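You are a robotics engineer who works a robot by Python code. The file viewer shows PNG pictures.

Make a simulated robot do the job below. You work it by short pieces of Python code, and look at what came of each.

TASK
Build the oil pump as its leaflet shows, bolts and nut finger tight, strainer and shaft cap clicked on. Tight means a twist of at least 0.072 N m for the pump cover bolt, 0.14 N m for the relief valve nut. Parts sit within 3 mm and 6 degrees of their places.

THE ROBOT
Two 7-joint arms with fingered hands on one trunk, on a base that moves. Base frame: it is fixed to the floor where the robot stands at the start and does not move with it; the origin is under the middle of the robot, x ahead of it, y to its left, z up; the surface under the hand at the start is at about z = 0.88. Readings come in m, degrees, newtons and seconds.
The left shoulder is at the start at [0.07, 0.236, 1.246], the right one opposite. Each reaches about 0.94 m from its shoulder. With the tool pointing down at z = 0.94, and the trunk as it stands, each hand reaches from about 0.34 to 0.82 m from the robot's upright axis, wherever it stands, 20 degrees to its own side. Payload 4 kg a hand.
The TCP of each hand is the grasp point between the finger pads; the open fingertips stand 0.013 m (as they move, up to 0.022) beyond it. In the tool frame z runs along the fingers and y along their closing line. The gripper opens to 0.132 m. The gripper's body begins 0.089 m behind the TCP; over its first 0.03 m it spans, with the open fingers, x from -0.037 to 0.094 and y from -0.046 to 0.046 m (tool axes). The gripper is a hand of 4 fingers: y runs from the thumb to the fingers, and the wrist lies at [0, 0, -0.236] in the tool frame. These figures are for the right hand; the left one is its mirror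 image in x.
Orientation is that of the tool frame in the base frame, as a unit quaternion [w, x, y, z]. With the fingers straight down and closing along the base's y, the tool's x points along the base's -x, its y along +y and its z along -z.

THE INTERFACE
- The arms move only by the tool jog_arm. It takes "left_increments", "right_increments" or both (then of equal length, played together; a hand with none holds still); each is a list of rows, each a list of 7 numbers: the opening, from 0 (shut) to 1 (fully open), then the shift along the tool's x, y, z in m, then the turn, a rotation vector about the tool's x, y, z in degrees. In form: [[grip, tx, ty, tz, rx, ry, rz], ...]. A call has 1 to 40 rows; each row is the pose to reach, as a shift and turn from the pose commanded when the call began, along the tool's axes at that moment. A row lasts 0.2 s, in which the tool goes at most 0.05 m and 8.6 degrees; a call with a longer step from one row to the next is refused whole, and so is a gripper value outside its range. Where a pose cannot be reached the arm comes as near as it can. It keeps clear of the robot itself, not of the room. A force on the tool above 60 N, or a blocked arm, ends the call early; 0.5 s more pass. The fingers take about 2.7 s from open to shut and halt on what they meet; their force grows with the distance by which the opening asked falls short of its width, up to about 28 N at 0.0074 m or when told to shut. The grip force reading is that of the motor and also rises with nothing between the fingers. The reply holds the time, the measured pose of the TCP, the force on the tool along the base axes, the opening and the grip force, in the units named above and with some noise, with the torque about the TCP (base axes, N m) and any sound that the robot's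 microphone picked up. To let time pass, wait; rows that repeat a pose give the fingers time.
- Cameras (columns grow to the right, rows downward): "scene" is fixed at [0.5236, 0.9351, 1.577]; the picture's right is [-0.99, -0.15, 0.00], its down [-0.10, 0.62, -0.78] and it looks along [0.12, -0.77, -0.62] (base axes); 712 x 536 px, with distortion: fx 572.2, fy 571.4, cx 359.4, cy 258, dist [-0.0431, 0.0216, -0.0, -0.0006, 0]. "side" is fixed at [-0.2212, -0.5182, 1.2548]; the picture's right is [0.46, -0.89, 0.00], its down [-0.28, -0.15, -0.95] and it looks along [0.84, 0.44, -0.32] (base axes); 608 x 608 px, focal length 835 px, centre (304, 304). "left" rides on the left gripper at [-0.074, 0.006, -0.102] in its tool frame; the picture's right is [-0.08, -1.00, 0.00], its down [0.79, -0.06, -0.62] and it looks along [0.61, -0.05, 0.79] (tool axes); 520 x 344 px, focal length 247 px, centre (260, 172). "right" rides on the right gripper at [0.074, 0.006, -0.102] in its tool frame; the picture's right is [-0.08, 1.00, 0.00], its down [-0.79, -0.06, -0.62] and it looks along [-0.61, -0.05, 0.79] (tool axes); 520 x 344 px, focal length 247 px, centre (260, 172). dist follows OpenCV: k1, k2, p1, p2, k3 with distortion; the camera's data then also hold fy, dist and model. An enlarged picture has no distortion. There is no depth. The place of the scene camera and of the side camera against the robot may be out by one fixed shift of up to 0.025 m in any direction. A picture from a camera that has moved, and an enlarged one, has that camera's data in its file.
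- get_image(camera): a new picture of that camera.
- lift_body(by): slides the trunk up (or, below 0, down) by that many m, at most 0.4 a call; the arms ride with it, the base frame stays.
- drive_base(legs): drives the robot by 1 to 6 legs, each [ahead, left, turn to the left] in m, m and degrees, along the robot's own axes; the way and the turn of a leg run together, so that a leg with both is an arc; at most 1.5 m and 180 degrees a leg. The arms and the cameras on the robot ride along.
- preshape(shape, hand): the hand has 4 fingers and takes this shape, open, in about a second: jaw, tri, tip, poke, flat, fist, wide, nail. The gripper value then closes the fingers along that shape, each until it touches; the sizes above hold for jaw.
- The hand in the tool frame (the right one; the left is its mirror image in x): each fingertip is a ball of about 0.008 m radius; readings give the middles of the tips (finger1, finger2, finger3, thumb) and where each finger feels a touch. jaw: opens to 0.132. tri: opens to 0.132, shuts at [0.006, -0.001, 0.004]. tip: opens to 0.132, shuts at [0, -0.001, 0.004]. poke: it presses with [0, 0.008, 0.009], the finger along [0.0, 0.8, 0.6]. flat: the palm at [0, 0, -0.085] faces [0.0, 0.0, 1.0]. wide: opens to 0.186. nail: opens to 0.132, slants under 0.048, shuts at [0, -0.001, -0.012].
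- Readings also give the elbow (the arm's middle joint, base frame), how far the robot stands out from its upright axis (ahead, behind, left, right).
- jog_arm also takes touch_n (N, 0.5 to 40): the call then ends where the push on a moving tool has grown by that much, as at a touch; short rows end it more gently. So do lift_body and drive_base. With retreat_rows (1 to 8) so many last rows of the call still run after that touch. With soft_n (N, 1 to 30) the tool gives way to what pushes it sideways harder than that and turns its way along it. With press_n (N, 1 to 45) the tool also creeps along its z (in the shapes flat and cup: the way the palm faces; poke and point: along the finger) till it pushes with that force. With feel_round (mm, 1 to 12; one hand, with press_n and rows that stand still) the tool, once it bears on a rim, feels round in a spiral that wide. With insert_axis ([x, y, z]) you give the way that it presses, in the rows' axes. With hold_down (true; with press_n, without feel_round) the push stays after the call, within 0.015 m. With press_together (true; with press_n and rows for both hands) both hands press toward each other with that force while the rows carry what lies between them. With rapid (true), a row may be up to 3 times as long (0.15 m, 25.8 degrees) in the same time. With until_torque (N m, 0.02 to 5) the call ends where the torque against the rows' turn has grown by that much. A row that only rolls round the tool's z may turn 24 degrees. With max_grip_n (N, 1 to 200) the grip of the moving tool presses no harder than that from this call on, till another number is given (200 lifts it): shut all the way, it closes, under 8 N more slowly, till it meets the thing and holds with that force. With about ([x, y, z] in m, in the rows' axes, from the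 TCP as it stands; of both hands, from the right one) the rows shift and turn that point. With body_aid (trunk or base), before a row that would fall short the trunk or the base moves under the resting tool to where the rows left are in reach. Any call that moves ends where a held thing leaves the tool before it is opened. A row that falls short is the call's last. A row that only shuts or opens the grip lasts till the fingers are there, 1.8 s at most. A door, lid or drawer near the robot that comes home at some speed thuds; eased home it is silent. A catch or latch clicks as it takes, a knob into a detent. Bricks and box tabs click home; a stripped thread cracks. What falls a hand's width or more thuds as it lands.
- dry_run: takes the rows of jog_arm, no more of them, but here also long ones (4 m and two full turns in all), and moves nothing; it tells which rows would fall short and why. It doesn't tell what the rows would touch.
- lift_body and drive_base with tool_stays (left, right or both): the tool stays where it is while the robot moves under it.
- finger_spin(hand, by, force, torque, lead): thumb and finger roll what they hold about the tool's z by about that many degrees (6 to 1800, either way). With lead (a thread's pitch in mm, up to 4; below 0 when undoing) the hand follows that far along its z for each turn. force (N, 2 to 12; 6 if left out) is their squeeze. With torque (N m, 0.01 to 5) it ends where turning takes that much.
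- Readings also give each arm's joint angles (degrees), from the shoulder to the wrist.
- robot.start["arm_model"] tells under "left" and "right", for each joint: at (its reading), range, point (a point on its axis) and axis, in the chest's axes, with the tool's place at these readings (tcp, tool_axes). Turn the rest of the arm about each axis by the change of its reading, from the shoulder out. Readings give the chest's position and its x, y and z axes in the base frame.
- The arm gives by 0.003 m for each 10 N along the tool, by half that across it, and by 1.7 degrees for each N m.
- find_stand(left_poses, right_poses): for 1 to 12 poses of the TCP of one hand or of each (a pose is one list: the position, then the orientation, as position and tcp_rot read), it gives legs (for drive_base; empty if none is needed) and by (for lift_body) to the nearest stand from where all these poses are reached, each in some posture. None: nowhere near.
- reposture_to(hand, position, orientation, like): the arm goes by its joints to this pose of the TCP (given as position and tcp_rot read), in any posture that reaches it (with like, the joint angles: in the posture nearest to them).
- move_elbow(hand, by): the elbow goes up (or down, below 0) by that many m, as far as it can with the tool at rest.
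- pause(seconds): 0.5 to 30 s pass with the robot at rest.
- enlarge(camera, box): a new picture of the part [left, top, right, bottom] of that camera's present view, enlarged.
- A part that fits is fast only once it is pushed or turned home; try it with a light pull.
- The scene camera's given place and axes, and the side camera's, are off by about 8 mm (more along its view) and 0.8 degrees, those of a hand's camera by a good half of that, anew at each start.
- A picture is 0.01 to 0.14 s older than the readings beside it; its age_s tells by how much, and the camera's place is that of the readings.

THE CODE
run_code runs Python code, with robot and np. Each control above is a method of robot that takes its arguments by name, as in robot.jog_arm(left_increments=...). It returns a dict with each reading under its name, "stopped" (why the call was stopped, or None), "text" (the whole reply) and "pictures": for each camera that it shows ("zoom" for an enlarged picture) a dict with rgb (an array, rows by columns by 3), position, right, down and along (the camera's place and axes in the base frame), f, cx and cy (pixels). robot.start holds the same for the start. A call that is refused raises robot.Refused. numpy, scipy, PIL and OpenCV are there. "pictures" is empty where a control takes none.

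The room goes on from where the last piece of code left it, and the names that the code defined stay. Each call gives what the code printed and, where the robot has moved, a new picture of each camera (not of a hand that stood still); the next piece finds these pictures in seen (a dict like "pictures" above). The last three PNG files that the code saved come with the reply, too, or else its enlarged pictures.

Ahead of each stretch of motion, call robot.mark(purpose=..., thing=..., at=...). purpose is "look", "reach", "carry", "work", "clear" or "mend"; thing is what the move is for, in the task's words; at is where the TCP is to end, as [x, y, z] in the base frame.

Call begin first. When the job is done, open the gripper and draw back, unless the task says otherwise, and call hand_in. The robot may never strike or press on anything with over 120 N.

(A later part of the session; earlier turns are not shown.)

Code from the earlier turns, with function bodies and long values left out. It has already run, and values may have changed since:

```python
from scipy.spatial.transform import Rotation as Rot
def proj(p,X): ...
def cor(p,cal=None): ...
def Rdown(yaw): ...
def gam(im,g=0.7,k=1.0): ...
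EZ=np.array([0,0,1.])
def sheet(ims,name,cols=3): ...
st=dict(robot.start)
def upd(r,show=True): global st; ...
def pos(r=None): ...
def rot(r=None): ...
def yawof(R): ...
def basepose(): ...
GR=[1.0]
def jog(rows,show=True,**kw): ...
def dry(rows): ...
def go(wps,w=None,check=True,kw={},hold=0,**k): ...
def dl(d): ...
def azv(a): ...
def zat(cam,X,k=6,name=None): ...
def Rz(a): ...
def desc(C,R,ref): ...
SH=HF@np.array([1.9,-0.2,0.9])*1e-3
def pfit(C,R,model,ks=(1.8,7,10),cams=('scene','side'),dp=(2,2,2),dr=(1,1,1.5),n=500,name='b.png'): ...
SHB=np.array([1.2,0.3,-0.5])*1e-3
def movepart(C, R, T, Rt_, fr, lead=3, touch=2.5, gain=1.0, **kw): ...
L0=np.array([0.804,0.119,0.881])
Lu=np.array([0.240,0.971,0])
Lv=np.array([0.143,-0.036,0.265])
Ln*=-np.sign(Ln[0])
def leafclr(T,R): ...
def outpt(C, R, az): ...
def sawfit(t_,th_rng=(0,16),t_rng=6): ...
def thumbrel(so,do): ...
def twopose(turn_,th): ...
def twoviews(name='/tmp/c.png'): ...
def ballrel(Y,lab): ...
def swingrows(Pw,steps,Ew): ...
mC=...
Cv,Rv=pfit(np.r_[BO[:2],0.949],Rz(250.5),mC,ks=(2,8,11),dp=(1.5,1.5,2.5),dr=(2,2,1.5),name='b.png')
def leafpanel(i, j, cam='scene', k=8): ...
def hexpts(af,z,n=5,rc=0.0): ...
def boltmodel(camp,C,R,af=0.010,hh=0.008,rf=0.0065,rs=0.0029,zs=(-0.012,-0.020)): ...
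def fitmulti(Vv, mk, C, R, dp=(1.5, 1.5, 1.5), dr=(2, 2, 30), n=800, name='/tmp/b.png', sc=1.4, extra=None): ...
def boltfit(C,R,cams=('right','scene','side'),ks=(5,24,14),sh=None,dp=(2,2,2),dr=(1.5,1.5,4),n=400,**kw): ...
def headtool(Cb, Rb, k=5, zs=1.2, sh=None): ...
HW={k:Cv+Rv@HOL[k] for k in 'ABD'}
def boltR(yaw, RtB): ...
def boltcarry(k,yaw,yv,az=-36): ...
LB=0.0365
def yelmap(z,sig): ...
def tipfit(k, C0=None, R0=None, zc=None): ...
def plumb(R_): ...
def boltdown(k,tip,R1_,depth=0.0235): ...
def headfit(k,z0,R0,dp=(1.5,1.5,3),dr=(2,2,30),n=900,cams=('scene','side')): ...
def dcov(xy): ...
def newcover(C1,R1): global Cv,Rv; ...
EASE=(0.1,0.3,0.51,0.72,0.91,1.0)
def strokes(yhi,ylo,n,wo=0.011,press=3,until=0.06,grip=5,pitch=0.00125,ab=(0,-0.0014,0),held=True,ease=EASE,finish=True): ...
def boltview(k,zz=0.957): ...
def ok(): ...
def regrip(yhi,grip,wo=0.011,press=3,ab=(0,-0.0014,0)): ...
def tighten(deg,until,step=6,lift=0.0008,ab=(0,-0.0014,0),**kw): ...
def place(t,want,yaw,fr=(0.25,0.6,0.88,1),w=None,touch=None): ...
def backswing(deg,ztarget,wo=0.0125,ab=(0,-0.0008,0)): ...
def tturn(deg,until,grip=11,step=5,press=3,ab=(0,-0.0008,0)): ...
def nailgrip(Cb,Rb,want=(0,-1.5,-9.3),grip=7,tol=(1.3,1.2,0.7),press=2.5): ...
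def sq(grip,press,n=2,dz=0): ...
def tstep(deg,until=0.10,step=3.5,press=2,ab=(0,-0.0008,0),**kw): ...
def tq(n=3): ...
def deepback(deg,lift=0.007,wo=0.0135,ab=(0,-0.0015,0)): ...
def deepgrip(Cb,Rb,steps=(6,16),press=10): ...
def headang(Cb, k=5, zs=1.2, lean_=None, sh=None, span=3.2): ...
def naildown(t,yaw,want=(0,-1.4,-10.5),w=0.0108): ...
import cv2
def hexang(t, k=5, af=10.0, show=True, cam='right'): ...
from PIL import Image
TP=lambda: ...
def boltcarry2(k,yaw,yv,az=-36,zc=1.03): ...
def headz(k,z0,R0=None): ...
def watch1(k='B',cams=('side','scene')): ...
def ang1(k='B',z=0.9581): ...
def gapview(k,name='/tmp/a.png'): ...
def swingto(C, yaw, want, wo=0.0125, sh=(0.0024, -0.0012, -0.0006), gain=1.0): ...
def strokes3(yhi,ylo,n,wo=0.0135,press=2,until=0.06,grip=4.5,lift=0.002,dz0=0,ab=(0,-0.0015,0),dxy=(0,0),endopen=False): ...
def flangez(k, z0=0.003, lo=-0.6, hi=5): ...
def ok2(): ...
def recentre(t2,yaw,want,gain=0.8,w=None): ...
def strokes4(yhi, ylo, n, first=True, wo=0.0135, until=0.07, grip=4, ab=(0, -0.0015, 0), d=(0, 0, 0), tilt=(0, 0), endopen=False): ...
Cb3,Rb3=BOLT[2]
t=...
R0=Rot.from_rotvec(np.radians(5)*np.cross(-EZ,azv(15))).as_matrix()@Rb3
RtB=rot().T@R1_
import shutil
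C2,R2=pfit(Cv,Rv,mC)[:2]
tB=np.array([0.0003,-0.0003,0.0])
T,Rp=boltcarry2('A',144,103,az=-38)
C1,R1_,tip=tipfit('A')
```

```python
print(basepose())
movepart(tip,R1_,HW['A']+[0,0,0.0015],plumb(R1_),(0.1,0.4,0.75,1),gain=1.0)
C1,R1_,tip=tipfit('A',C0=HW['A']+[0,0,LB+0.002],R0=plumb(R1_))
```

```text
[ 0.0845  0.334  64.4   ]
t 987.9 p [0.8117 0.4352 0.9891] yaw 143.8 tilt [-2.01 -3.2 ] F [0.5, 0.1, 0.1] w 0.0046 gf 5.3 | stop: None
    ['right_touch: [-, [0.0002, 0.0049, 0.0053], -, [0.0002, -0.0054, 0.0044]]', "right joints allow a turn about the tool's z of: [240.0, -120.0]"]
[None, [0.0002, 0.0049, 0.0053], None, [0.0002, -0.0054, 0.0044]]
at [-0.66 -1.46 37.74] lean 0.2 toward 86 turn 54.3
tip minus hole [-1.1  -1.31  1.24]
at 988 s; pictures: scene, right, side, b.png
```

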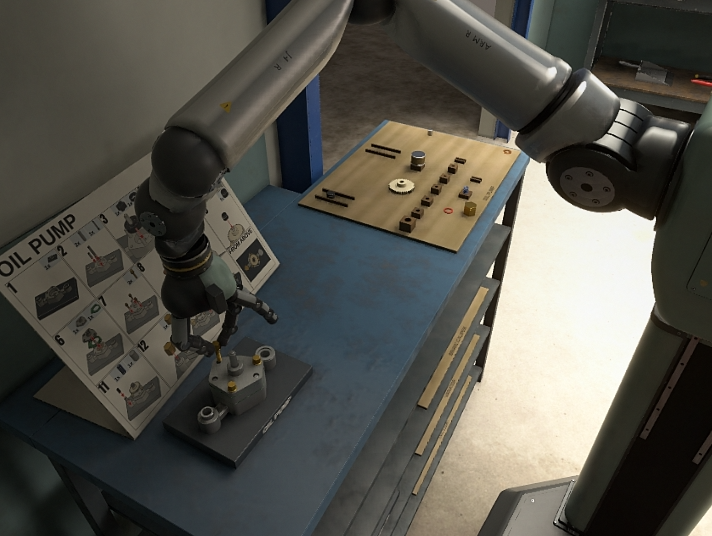

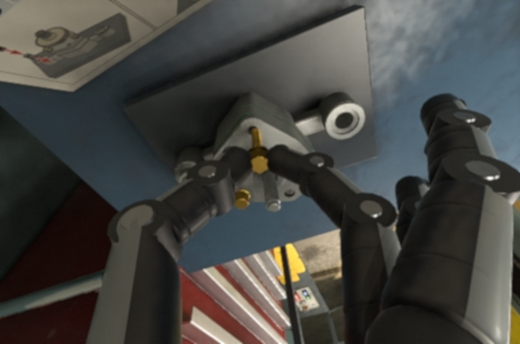

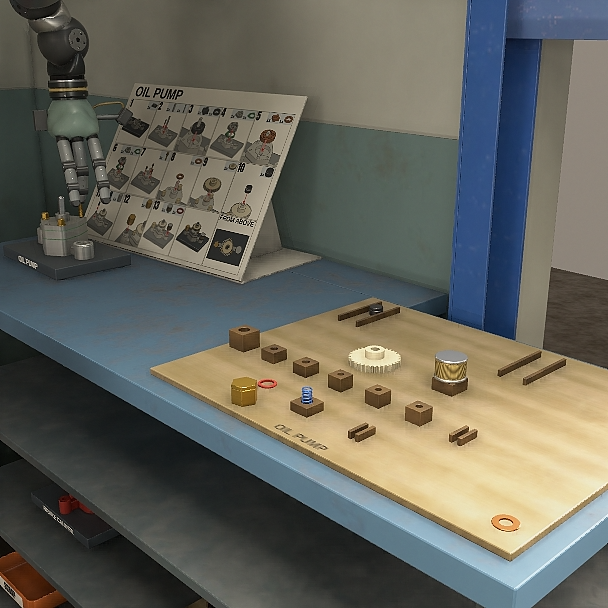

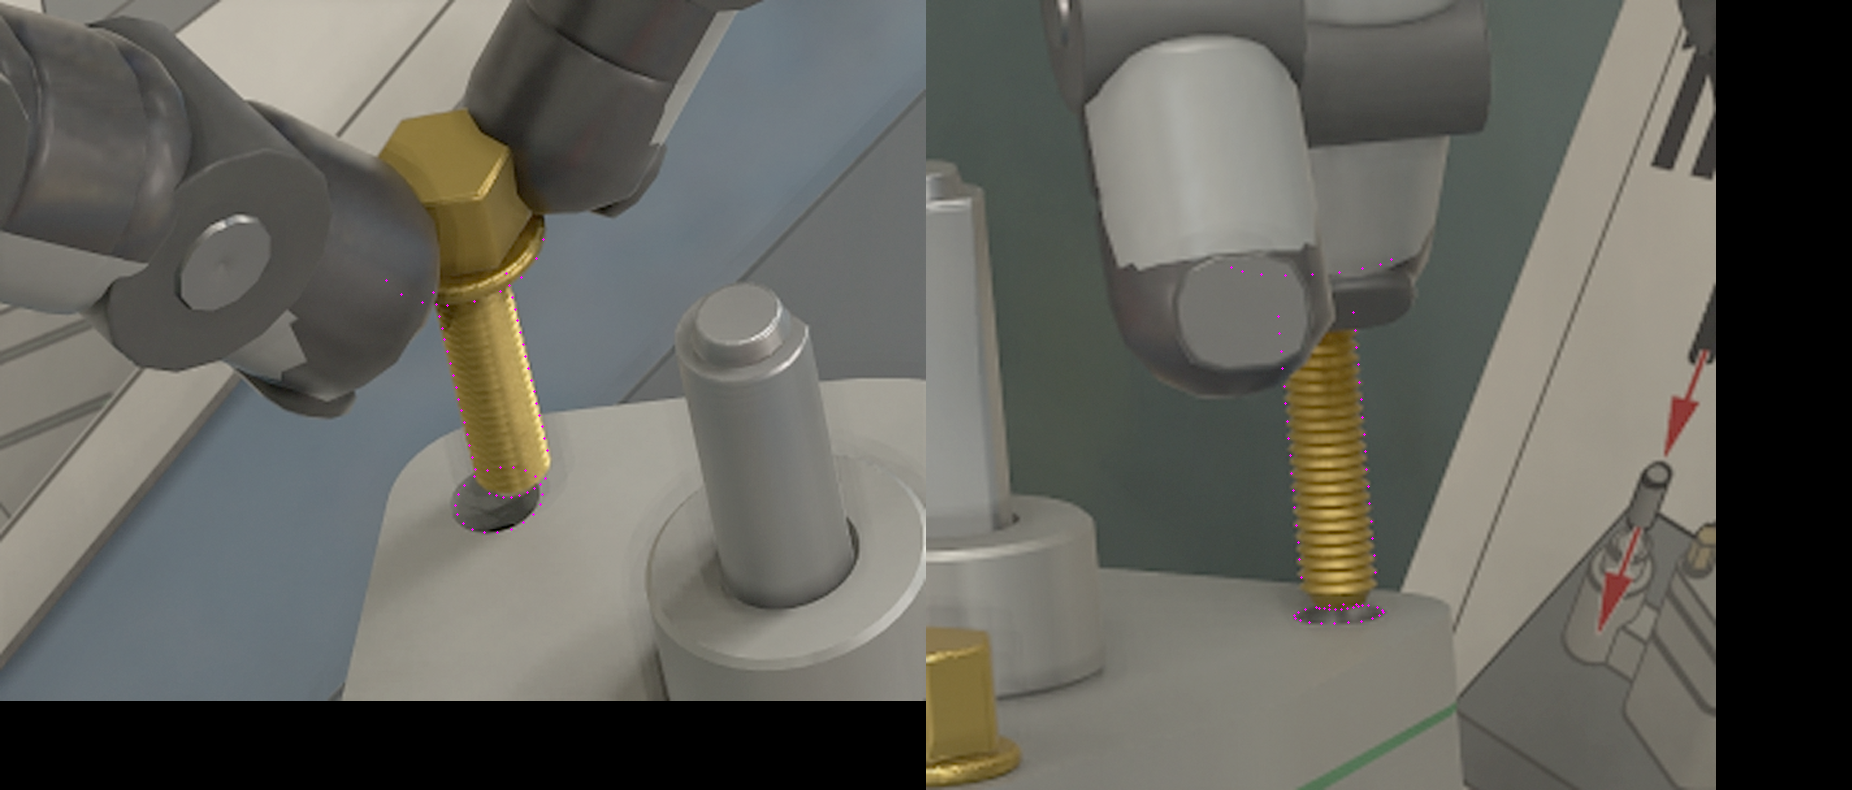

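```python
movepart(tip,R1_,HW['A']+[0,0,0.0012],R1_,(0.5,1),lead=2,gain=0.85)
C1,R1_,tip=tipfit('A',C0=HW['A']+[0,0,LB+0.0012],R0=plumb(R1_))
if np.hypot(*(tip-HW['A'])[:2])<0.0011:
    r=boltdown('A',tip,R1_);print(TP());boltview('A',0.96)
```

```text
t 988.8 p [0.813  0.4383 0.9885] yaw 143.8 tilt [-2.01 -3.2 ] F [0.3, -0.7, -0.5] w 0.0046 gf 5.5 | stop: None
    ['right_touch: [-, [-0.0005, 0.0042, 0.005], -, [-0.0002, -0.0043, 0.0037]]', "right joints allow a turn about the tool's z of: [240.0, -130.0]"]
[None, [-0.0005, 0.0042, 0.005], None, [-0.0002, -0.0043, 0.0037]]
at [ 0.57  0.21 37.04] lean 0.3 toward 68 turn 54.3
tip minus hole [ 0.54 -0.14  0.54]
t 991.3 p [0.8139 0.4398 0.9822] yaw 144.1 tilt [-1.53 -2.87] F [0.2, 0.5, 0.1] w 0.0027 gf 5.2 | stop: stopped in row 10 (right hand): the force on the tool changed by as much as was asked; the commanded pose now lies on the row's line, as far along as the tool got
    ["right joints allow a turn about the tool's z of: [240.0, -130.0]", "stopped in row 10 (right hand): the force on the tool changed by as much as was asked; the commanded pose now lies on the row's line, as far along as the tool got"]
None
[[-0.1, 4.7, 2.7], [0.4, -6.7, 2.3]]
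at 991 s; pictures: scene, right, side, b.png, a.png
```

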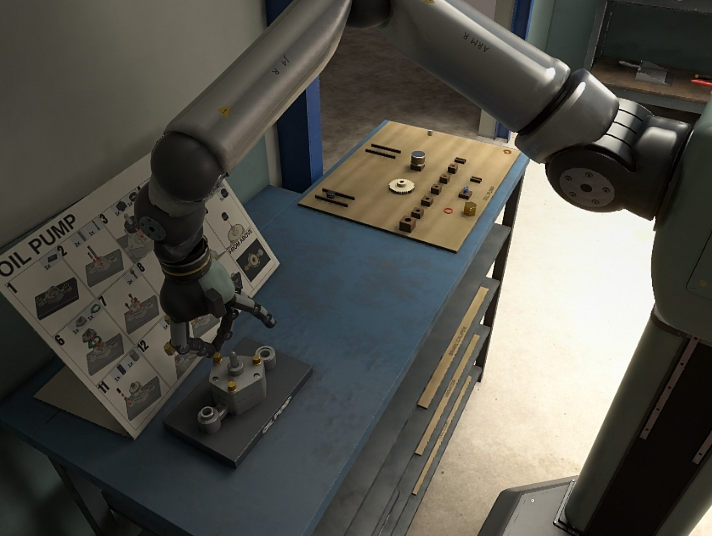

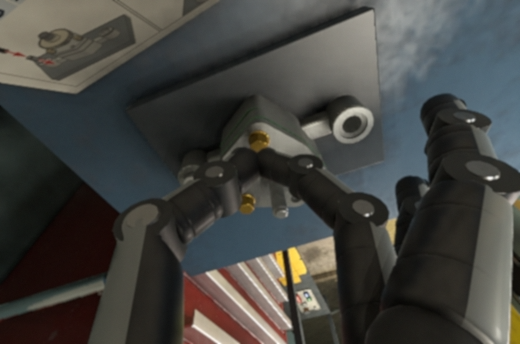

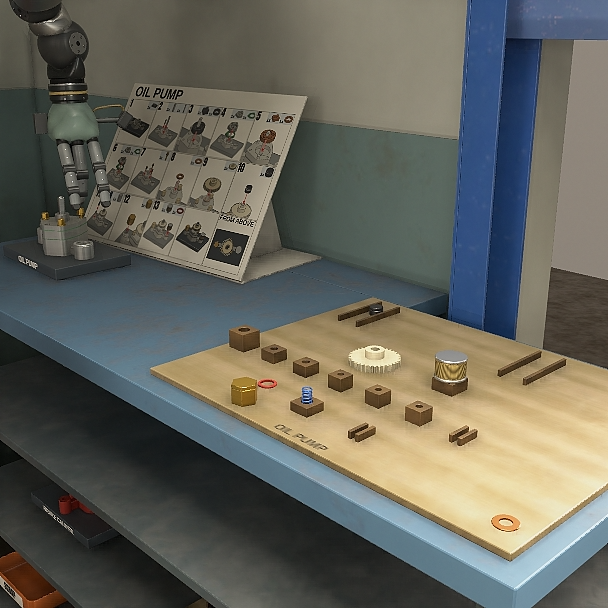

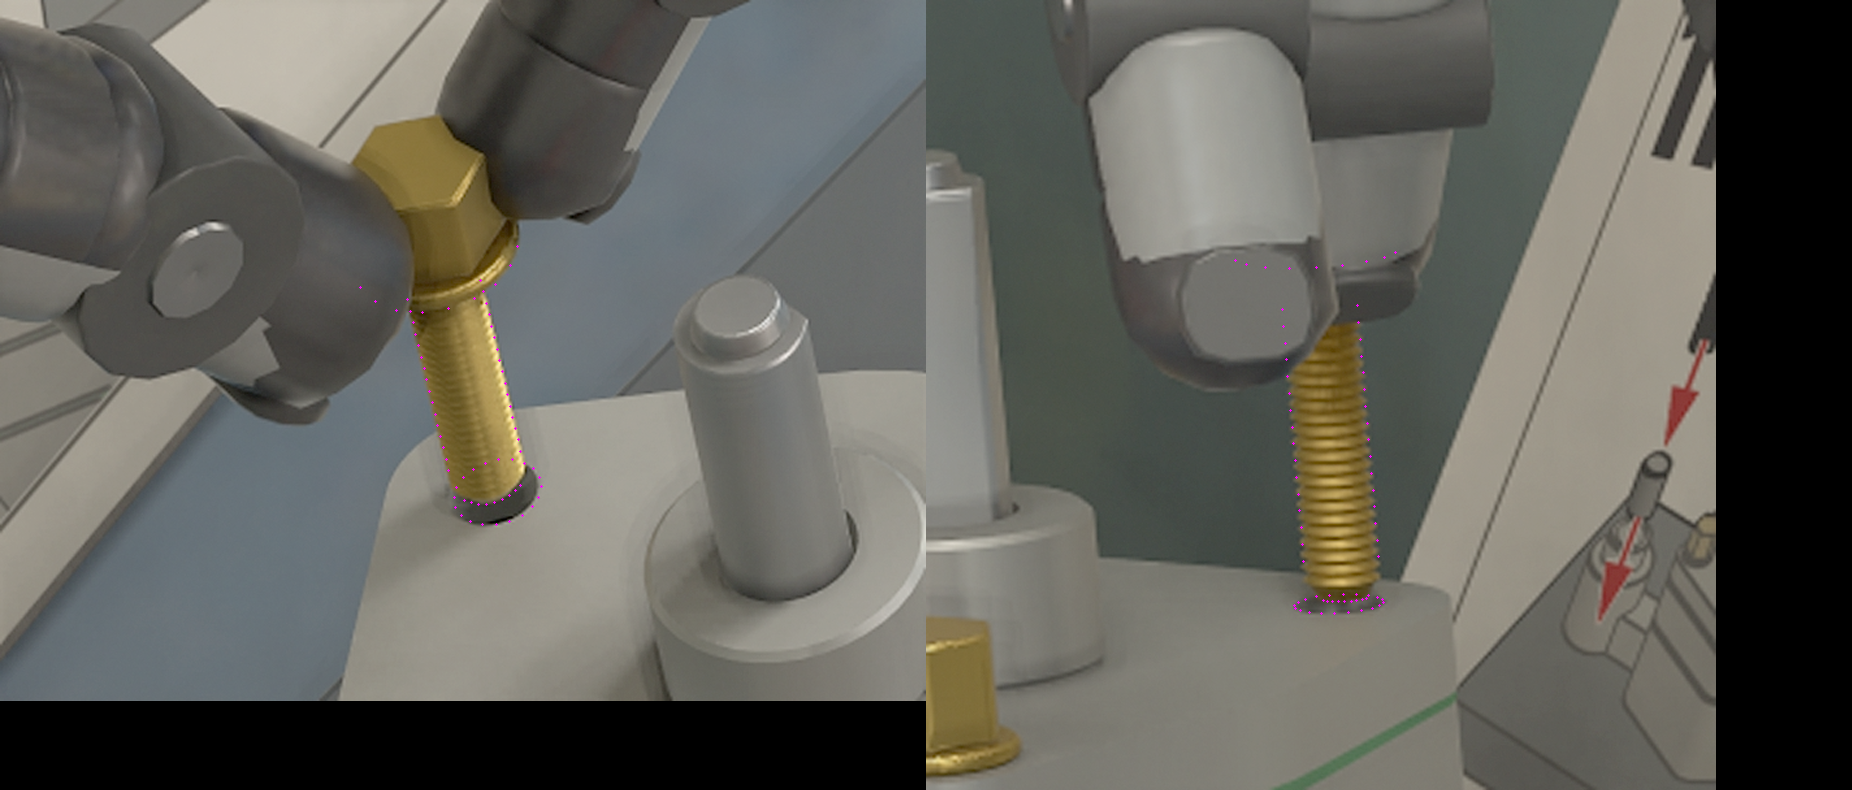

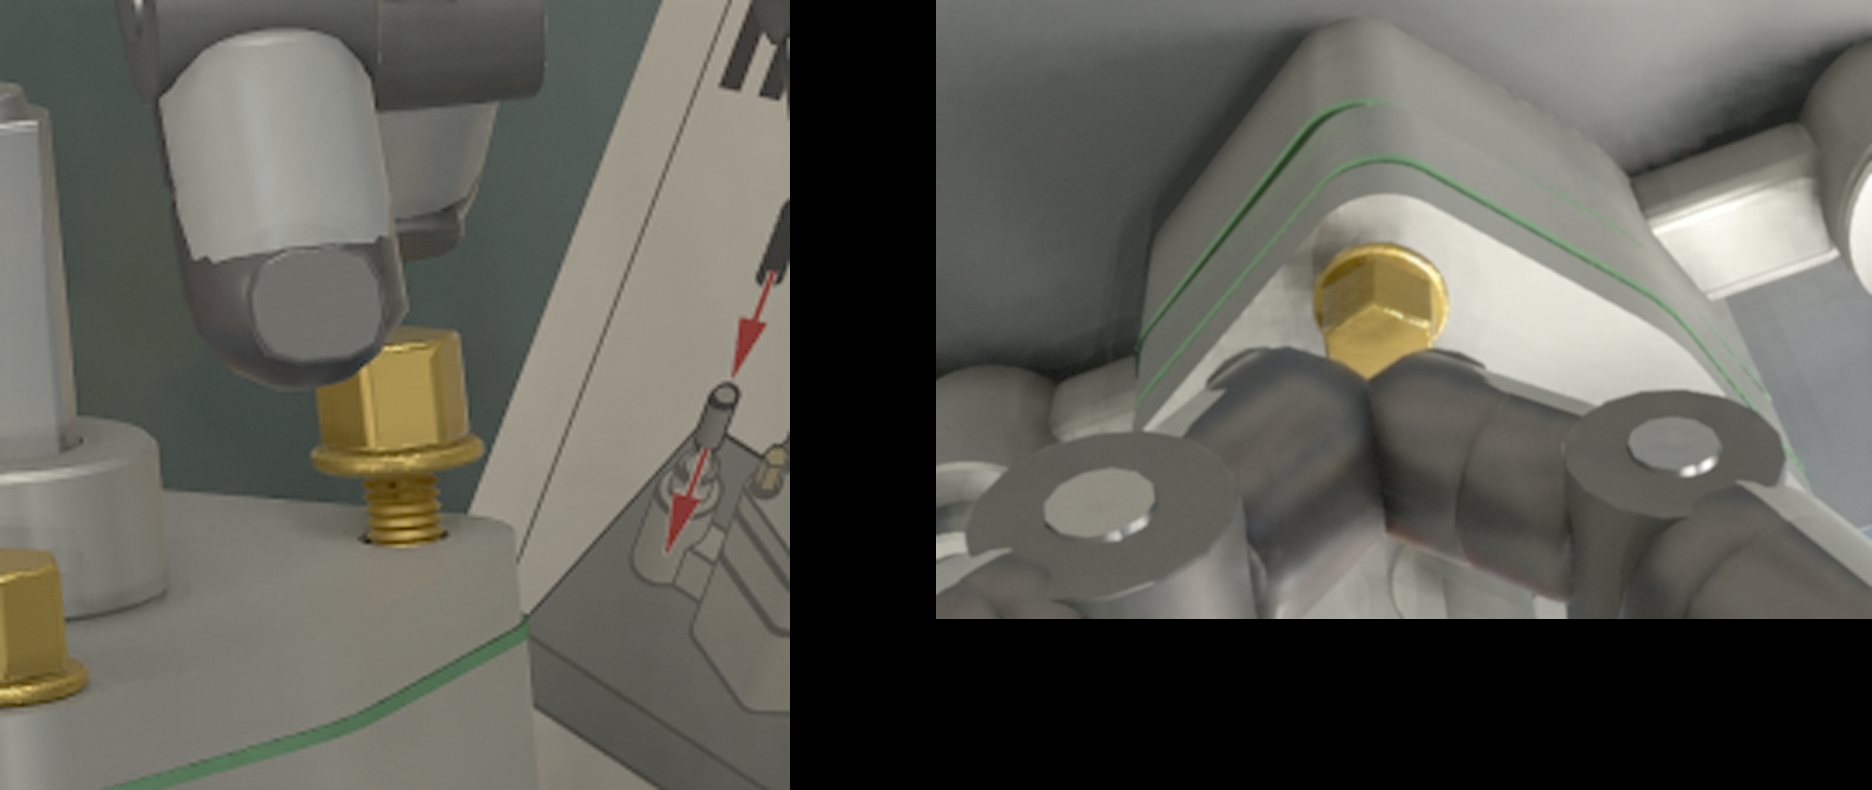

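```python
robot.mark(purpose='reach',thing='pump cover bolt',at=[0.813,0.437,0.950])
r=upd(robot.preshape(shape='nail',hand='right'));GR[0]=min(1,st['right_grip_width']/0.132)
flangez('A',hi=8)
Cb3,Rb3=headfit('A',0.964,Rz(54),dp=(1,1,2),dr=(1,1,10))
t=headtool(Cb3,Rb3);al,t2=hexang(t)
z=zat('right',np.r_[HW['A'][:2],0.935]-SHB,4);z2=zat('scene',np.r_[Cv[:2],0.935],7)
sheet([cv2.resize(gam(z['rgb'],0.6),(940,622)),cv2.resize(gam(z2['rgb'],0.6),(940,708))],'/tmp/a.png',2)
```

```text
t 992.2 p [0.8144 0.4402 0.9821] yaw 144.1 tilt [-1.53 -2.87] F [-0.2, 0.2, 0.1] w 0.131 gf 0.0 | stop: None
gap A 5.8 side -0.4 score -0.191
at [ 0.18  0.98 15.3 ] lean 1.1 toward 75 turn 55.0
head in tool [-0.37 -0.18 17.73] shift [ 1.7 -2.1 -0.3]
aligned yaw mod60 22.3 lag -1.8 tool [-0.27 -0.14 17.73]
at 992 s; pictures: scene, right, side, b.png, a.png
```

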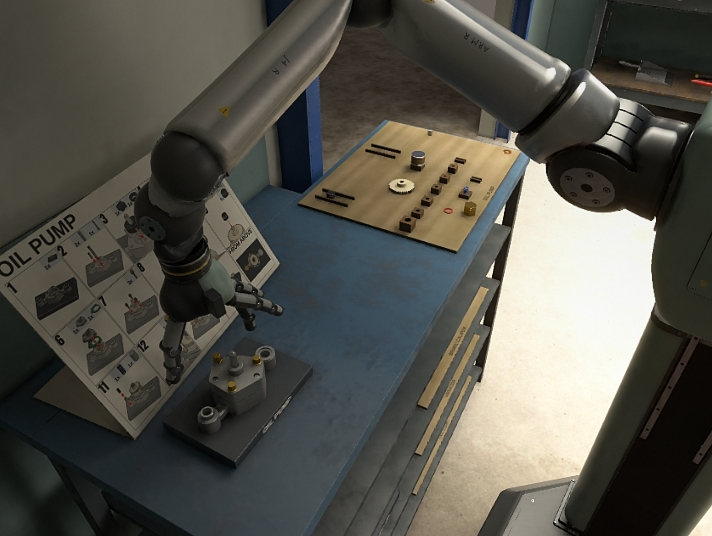

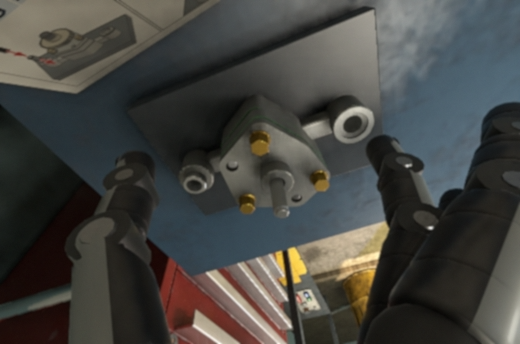

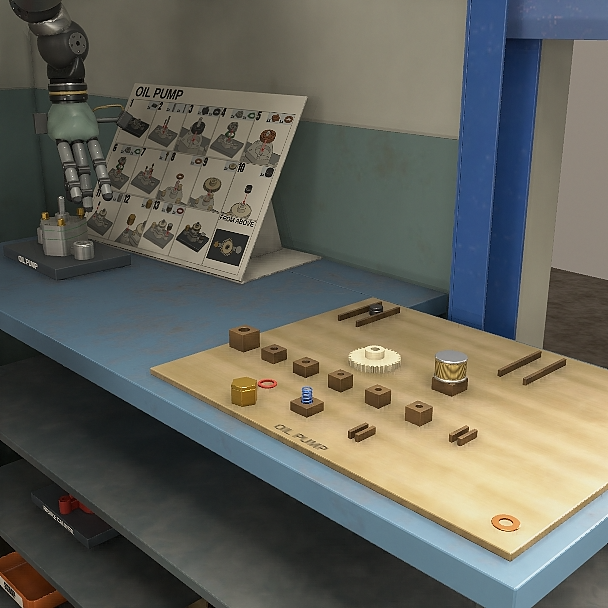

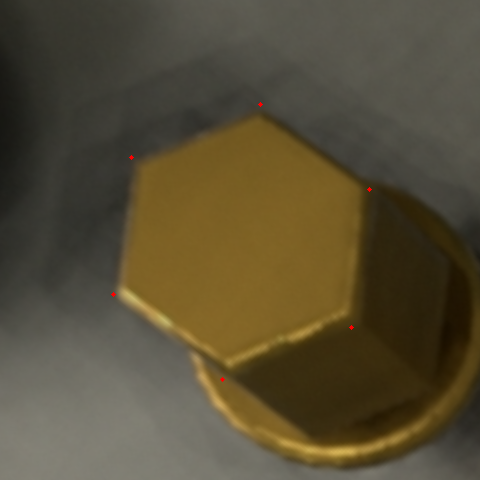

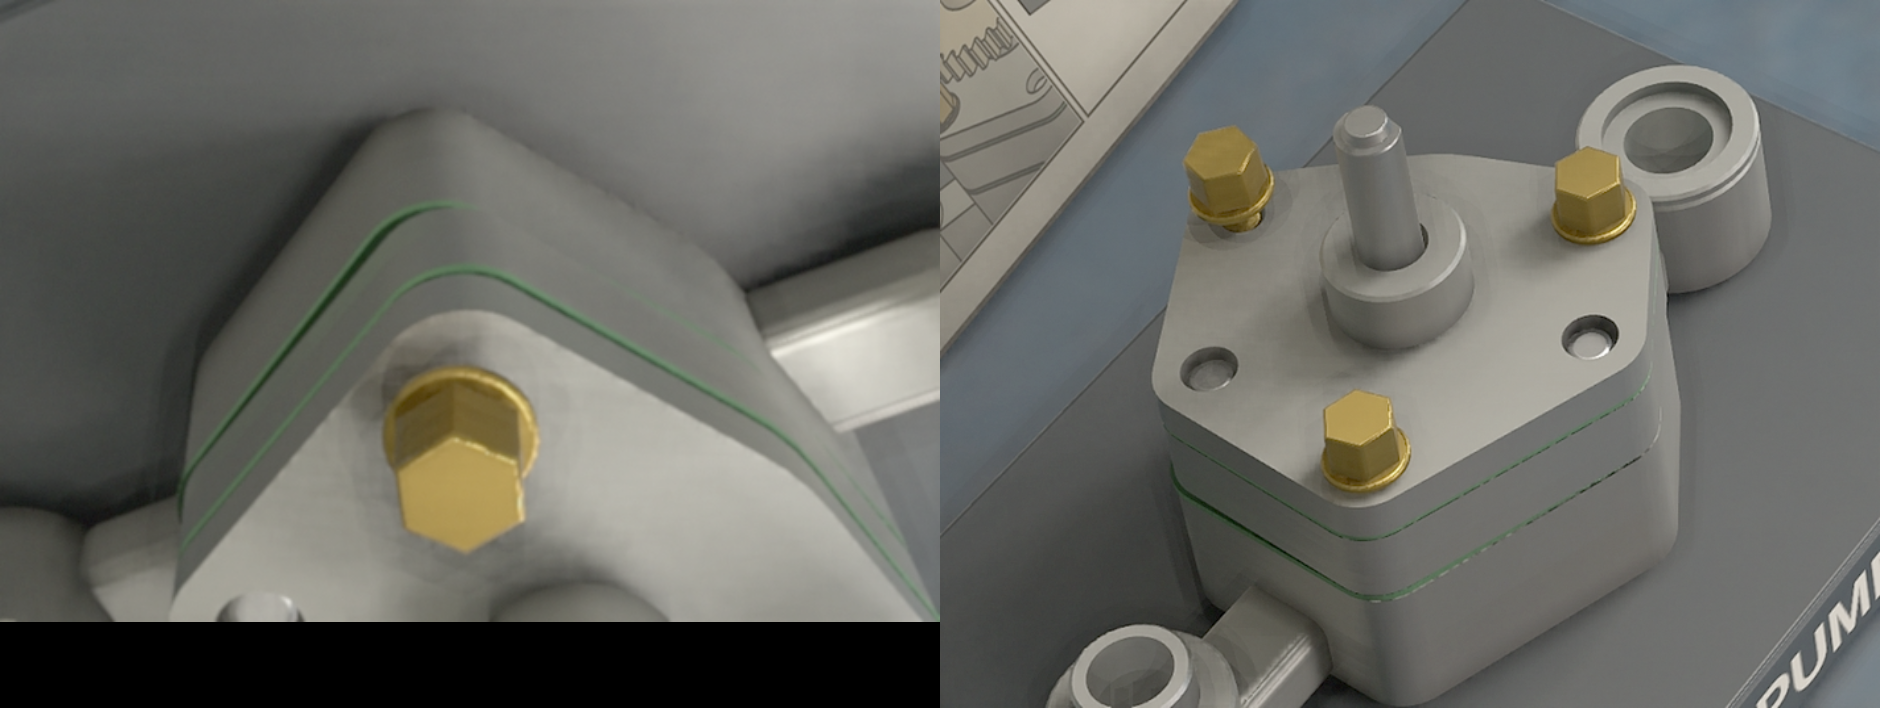

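```python
SP=np.array([[23,102,-12],[23,82,2],[23,100,-25],[23,92,-55],[0,-70,-45],[74,6,-102]])*1e-3
def spclr(T,y): return ((((np.array(T)+SP@Rdown(y).T)-L0)@Ln)-0.012).round(3)
for y in (107,160,195,202,206): print(y,spclr(np.r_[HW['A'][:2],0.944],y))
z=zat('right',np.array([0.88,0.43,0.89]),1.2);q=cor(z)
im=np.ascontiguousarray(gam(z['rgb'],0.6))
for s in np.arange(0,0.43,0.01):
    for h in (0,0.04):
        u,v=proj(q,L0+Lu*s+Lv*h-SHB);cv2.circle(im,(int(u),int(v)),2,(255,0,255),-1)
Image.fromarray(im).save('/tmp/a.png')
```

```text
107 [0.148 0.126 0.153 0.161 0.045 0.097]
160 [0.071 0.063 0.077 0.091 0.091 0.062]
195 [0.021 0.023 0.028 0.046 0.127 0.066]
202 [0.013 0.017 0.021 0.039 0.134 0.07 ]
206 [0.009 0.014 0.017 0.036 0.137 0.073]
at 992 s; pictures: a.png
```

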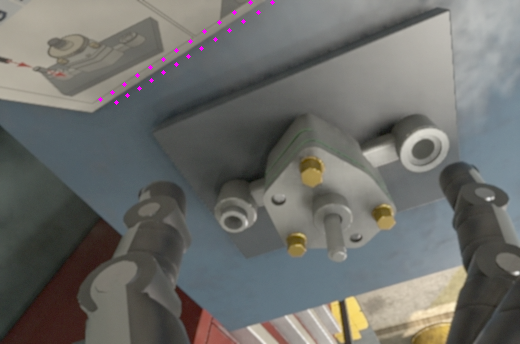

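```python
def naildown2(t,yaw,want,w=0.0135):
    Ch_=pos()+rot()@t;R0_=rot();R1=Rdown(yaw);T=Ch_-R1@np.array(want)*1e-3;rv=np.degrees(Rot.from_matrix(R0_.T@R1).as_rotvec());d=T-pos();g=w/0.132
    n=max(int(np.ceil((GR[0]-g)*0.132/0.0098))+2,int(np.linalg.norm(rv)*1.5/8.3)+4,6);fz=[0]*(n-5)+[0.12,0.4,0.7,0.92,1];rows=[]
    for i in range(1,n+1):
        u=min(1,i/(n-3));f=u*u*(3-2*u);rows.append([float(max(g,GR[0]-i*0.0105/0.132))]+dl(np.r_[d[:2]*f,d[2]*fz[i-1]])+[float(v) for v in rv*f])
    print(dry(rows)[:22]);return jog(rows)
naildown2(t2,201.5,(0,-1.5,-14.0))
t=headtool(Cb3,Rb3);al,t2=hexang(t);print(TP())
```

```text
every row is in reach

t 995.5 p [0.8146 0.4365 0.9509] yaw -158.6 tilt [-0.25  0.07] F [0.2, 0.3, 0.7] w 0.0159 gf 0.1 | stop: None
    ["right joints allow a turn about the tool's z of: [300.0, -70.0]"]
head in tool [ -0.74  -2.59 -13.66] shift [ 2.4 -1.  -0.5]
aligned yaw mod60 24.5 lag 3.1 tool [ -0.87  -2.81 -13.65]
[[0.2, 15.3, -10.5], [0.0, -19.3, -11.6]]
at 995 s; pictures: scene, right, side, b.png
```

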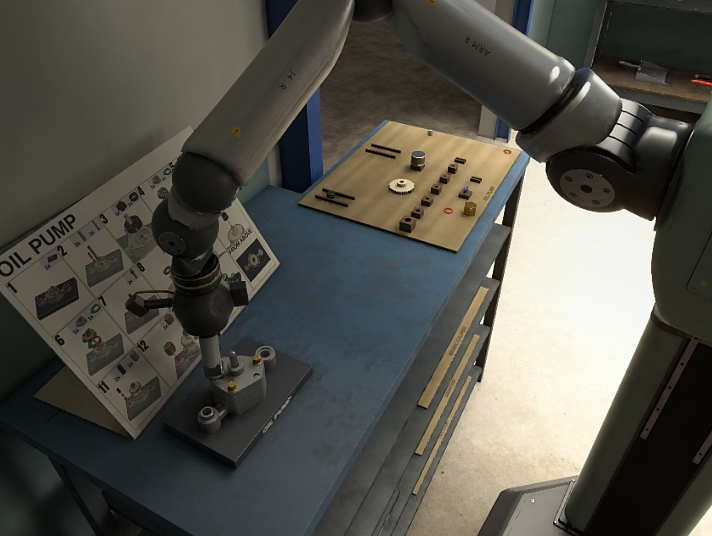

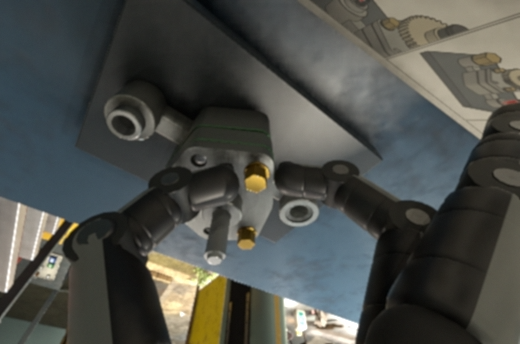

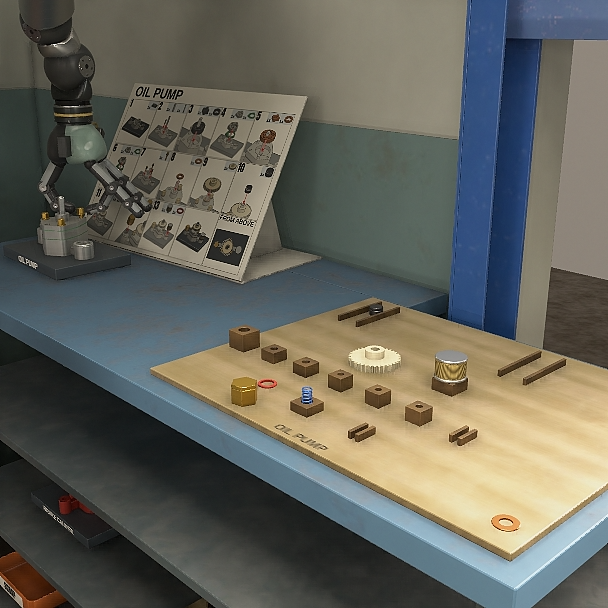

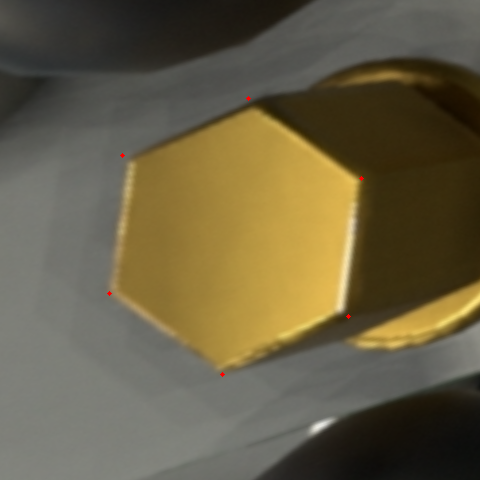

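```python
robot.mark(purpose='work',thing='pump cover bolt',at=[0.814,0.438,0.947])
r=jog([[0.0115/0.132,-0.0003,-0.0012,0,0,0,0]])
t=headtool(Cb3,Rb3)
if abs(t[0])<0.0014 and abs(t[1]+0.0015)<0.0016:
    m=(yawof(rot())%360)-107
    r=jog([[0,0,0,0,0,0,0]]+[[0,0,0,0.002*f,0,0,float(m*f)] for f in EASE],max_grip_n=4,until_torque=0.08,about=[0,-0.0015,0]);print(TP(),ok2())
flangez('A',hi=8);gapview('A')
```

```text
t 996.2 p [0.8148 0.4388 0.9525] yaw -158.7 tilt [-0.25  0.07] F [-0.1, -0.4, -0.7] w 0.012 gf 0.1 | stop: None
    ["right joints allow a turn about the tool's z of: [300.0, -70.0]"]
head in tool [ -2.01  -1.11 -12.11] shift [ 2.8 -1.5 -0.6]
gap A 5.8 side -0.3 score -0.187
at 996 s; pictures: scene, right, side, b.png, a.png
```

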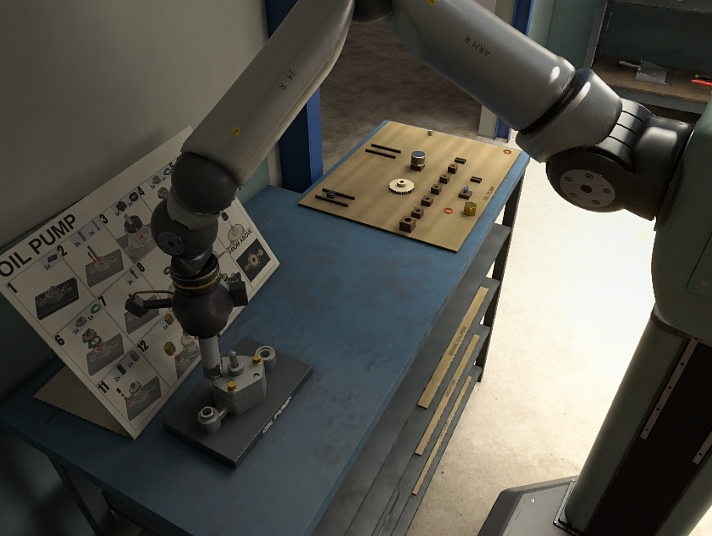

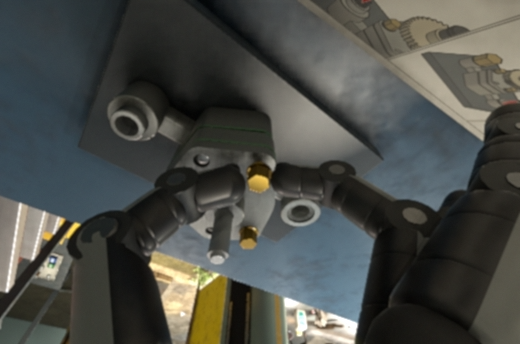

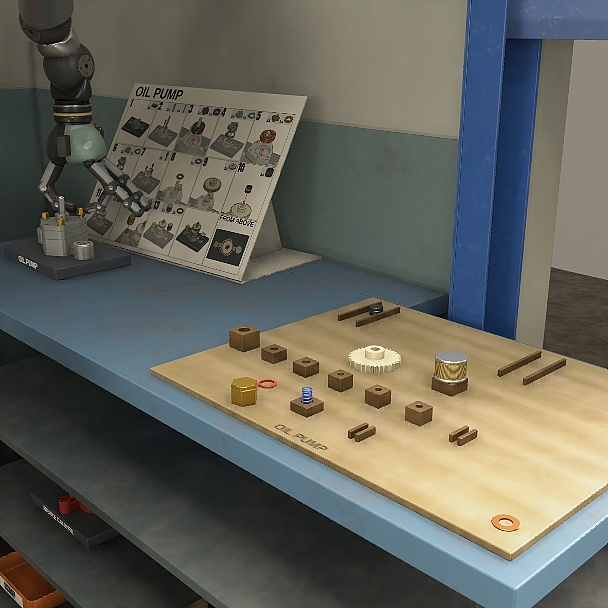

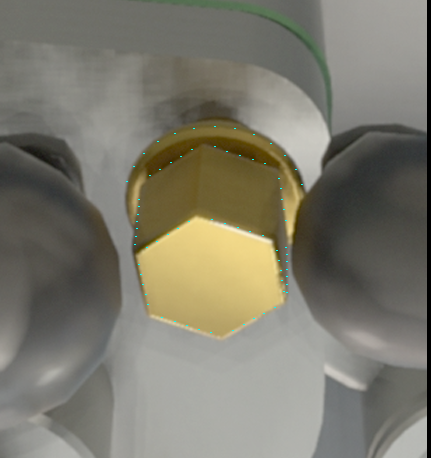

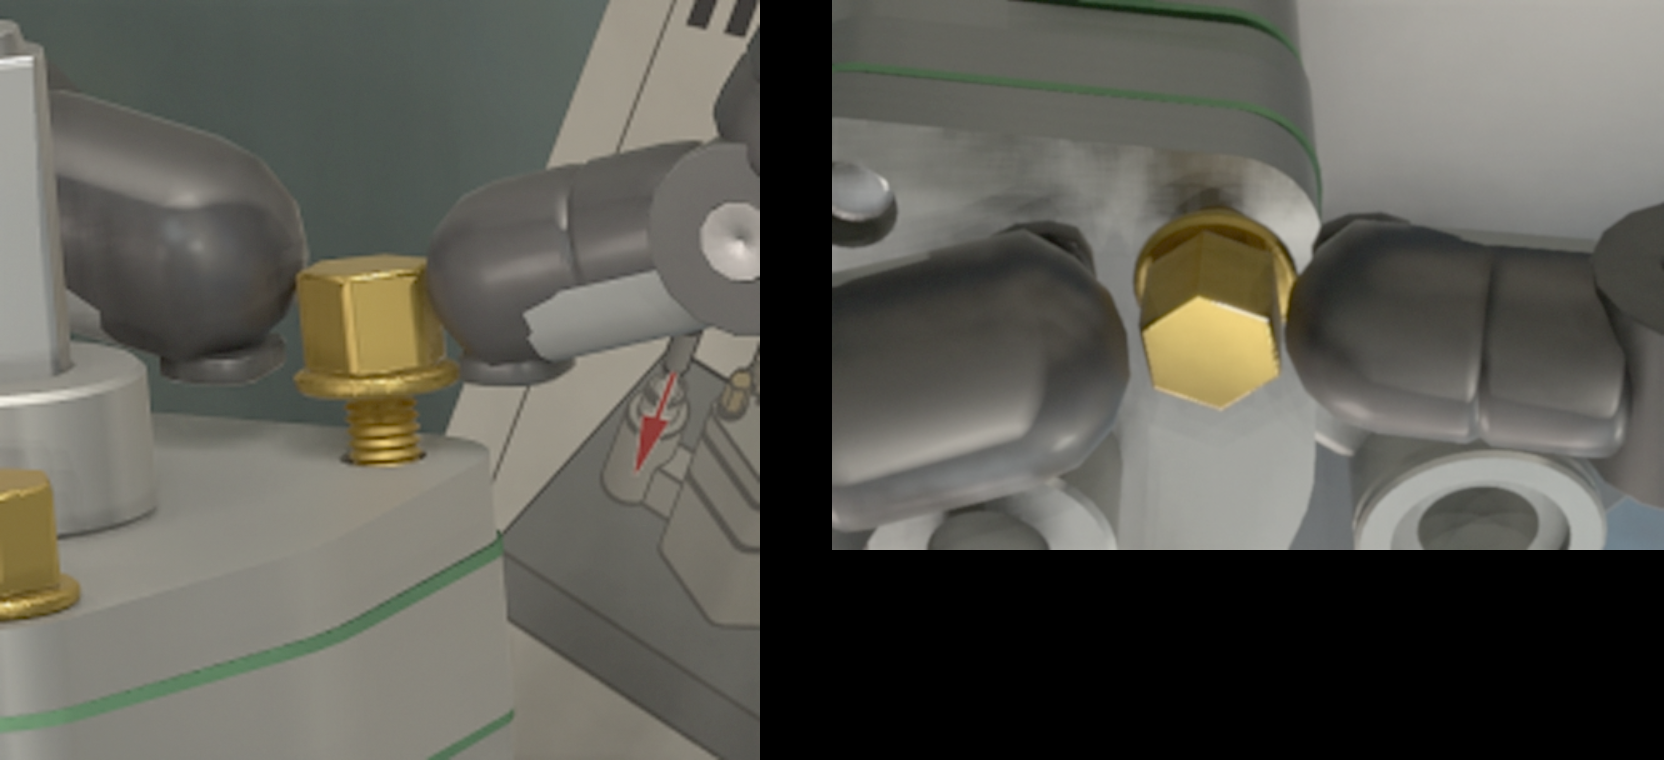

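```python
r=jog([[GR[0],-0.0013,0.0001,0.0024,0,0,0]])
t=headtool(Cb3,Rb3)
if abs(t[0])<0.0015 and abs(t[1]+0.0015)<0.0018:
    m=(yawof(rot())%360)-107
    r=jog([[0,0,0,0,0,0,0]]+[[0,0,0,0.002*f,0,0,float(m*f)] for f in EASE],max_grip_n=4,until_torque=0.08,about=[0,-0.0015,0]);print(TP(),ok2())
flangez('A',hi=8);gapview('A')
```

```text
t 996.9 p [0.8121 0.4402 0.9504] yaw -158.7 tilt [-0.25  0.07] F [-0.9, -1.6, 0.2] w 0.0118 gf 0.1 | stop: None
    ["right joints allow a turn about the tool's z of: [300.0, -70.0]"]
head in tool [ -1.07  -0.18 -14.6 ] shift [ 4.3 -2.4 -1. ]
t 999.2 p [0.81   0.439  0.9479] yaw 107.0 tilt [-0.07 -0.09] F [3.2, 0.4, 3.8] w 0.0039 gf 3.7 | stop: None
    ['right_touch: [-, [0.0001, 0.0043, -0.0109], -, [0.0002, -0.0054, -0.0108]]', "right joints allow a turn about the tool's z of: [210.0, -170.0]"]
[[0.5, 6.6, -11.5], [0.4, -10.5, -14.2]] True
gap A 3.5 side -0.5 score -0.091
at 999 s; pictures: scene, right, side, b.png, a.png
```

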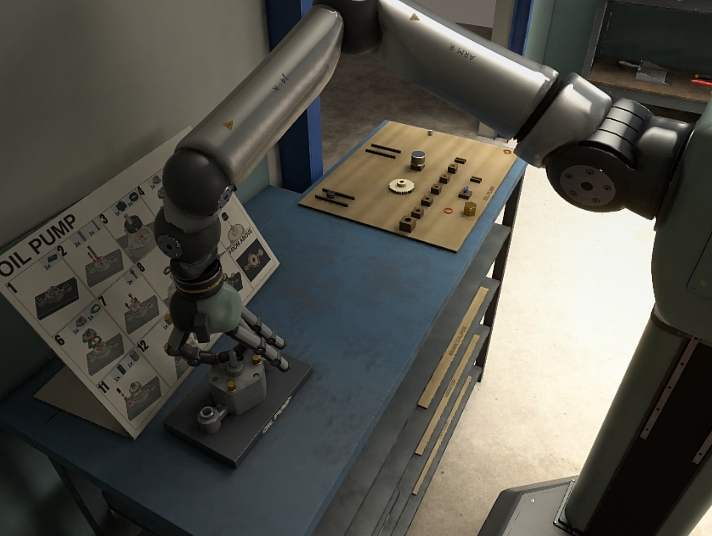

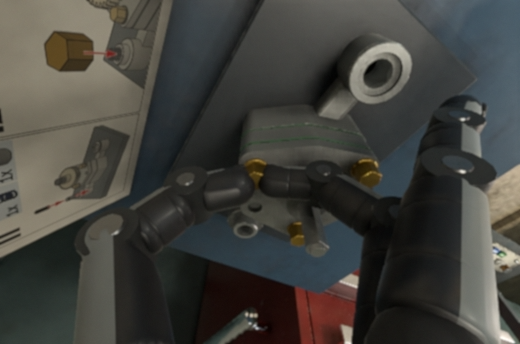

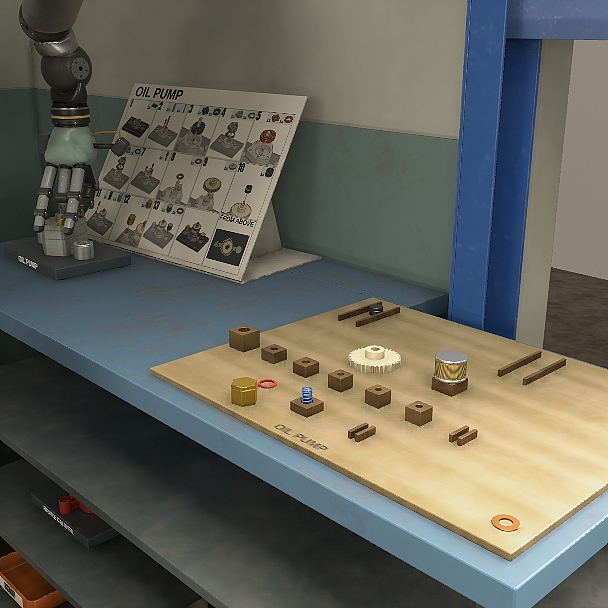

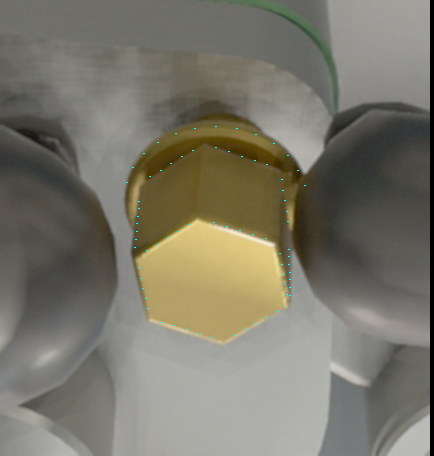

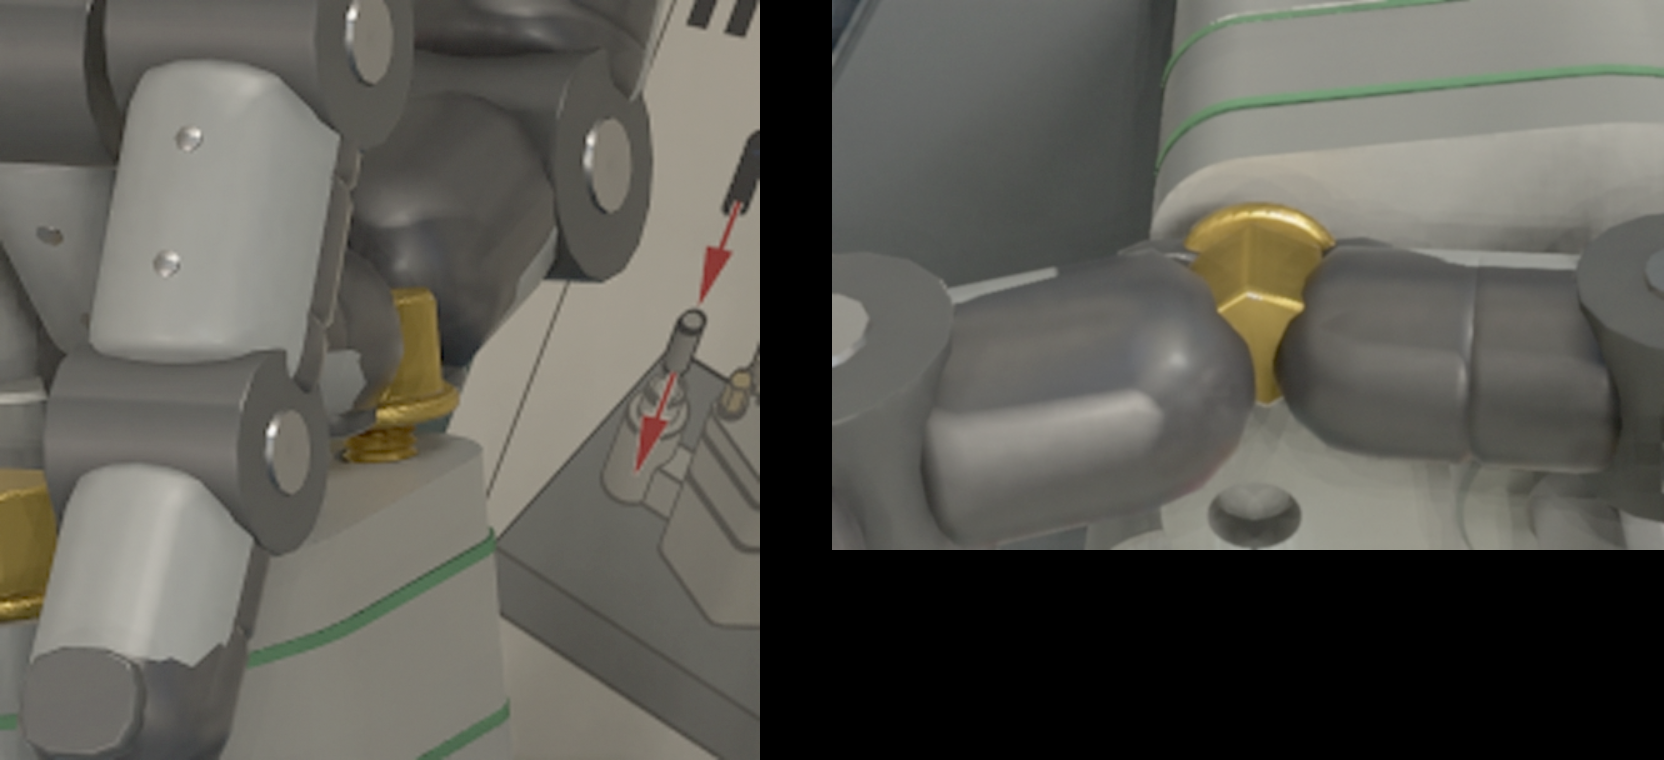

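```python
def strokes5(yhi,ylo,n,d=(0,0,0),wo=0.0135,until=0.08,grip=4,ab=(0,-0.0015,0)):
    # held at ylo: open, swing back, shut, turn; d is taken up while the fingers open
    y0=yawof(rot());y0+=360*round(((yhi+ylo)/2-y0)/360);rows=[];y=y0;g=wo/0.132
    row=lambda g,y:[float(g)]+[float(v) for v in d]+[0,0,float(y0-y)]
    sweep=lambda g,ya,yb:[row(g,ya+(yb-ya)*f) for f in (EASE if abs(yb-ya)>75 else (0.2,0.5,0.8,1))]
    for i in range(n):
        rows+=([[float(g),0,0,0,0,0,0],row(g,y+2)] if i==0 and np.any(d) else [row(g,y)])+sweep(g,y+2,yhi)+[row(0,yhi)]+sweep(0,yhi,ylo);y=ylo
    r=jog(rows,until_torque=until,max_grip_n=grip,about=list(ab));print('torque',st['right_ft_torque'],TP());return r
r=strokes5(203,105,2,d=(0,-0.0008,0.0006));print(ok2())
flangez('A',hi=8);gapview('A')
```

```text
t 1004.3 p [0.8123 0.4382 0.9468] yaw 105.1 tilt [-0.32 -0.04] F [0.5, -1.3, 0.0] w 0.011 gf 0.1 | stop: stopped in row 16 (right hand): the torque grew by the amount asked; the commanded pose is now the measured one
    ["right joints allow a turn about the tool's z of: [210.0, -170.0]", 'stopped in row 16 (right hand): the torque grew by the amount asked; the commanded pose is now the measured one']
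torque [-0.01, 0.05, 0.07] [[0.6, 14.1, -11.5], [0.4, -16.1, -11.4]]
False
gap A 3.2 side -0.3 score -0.09
at 1004 s; pictures: scene, right, side, a.png
```

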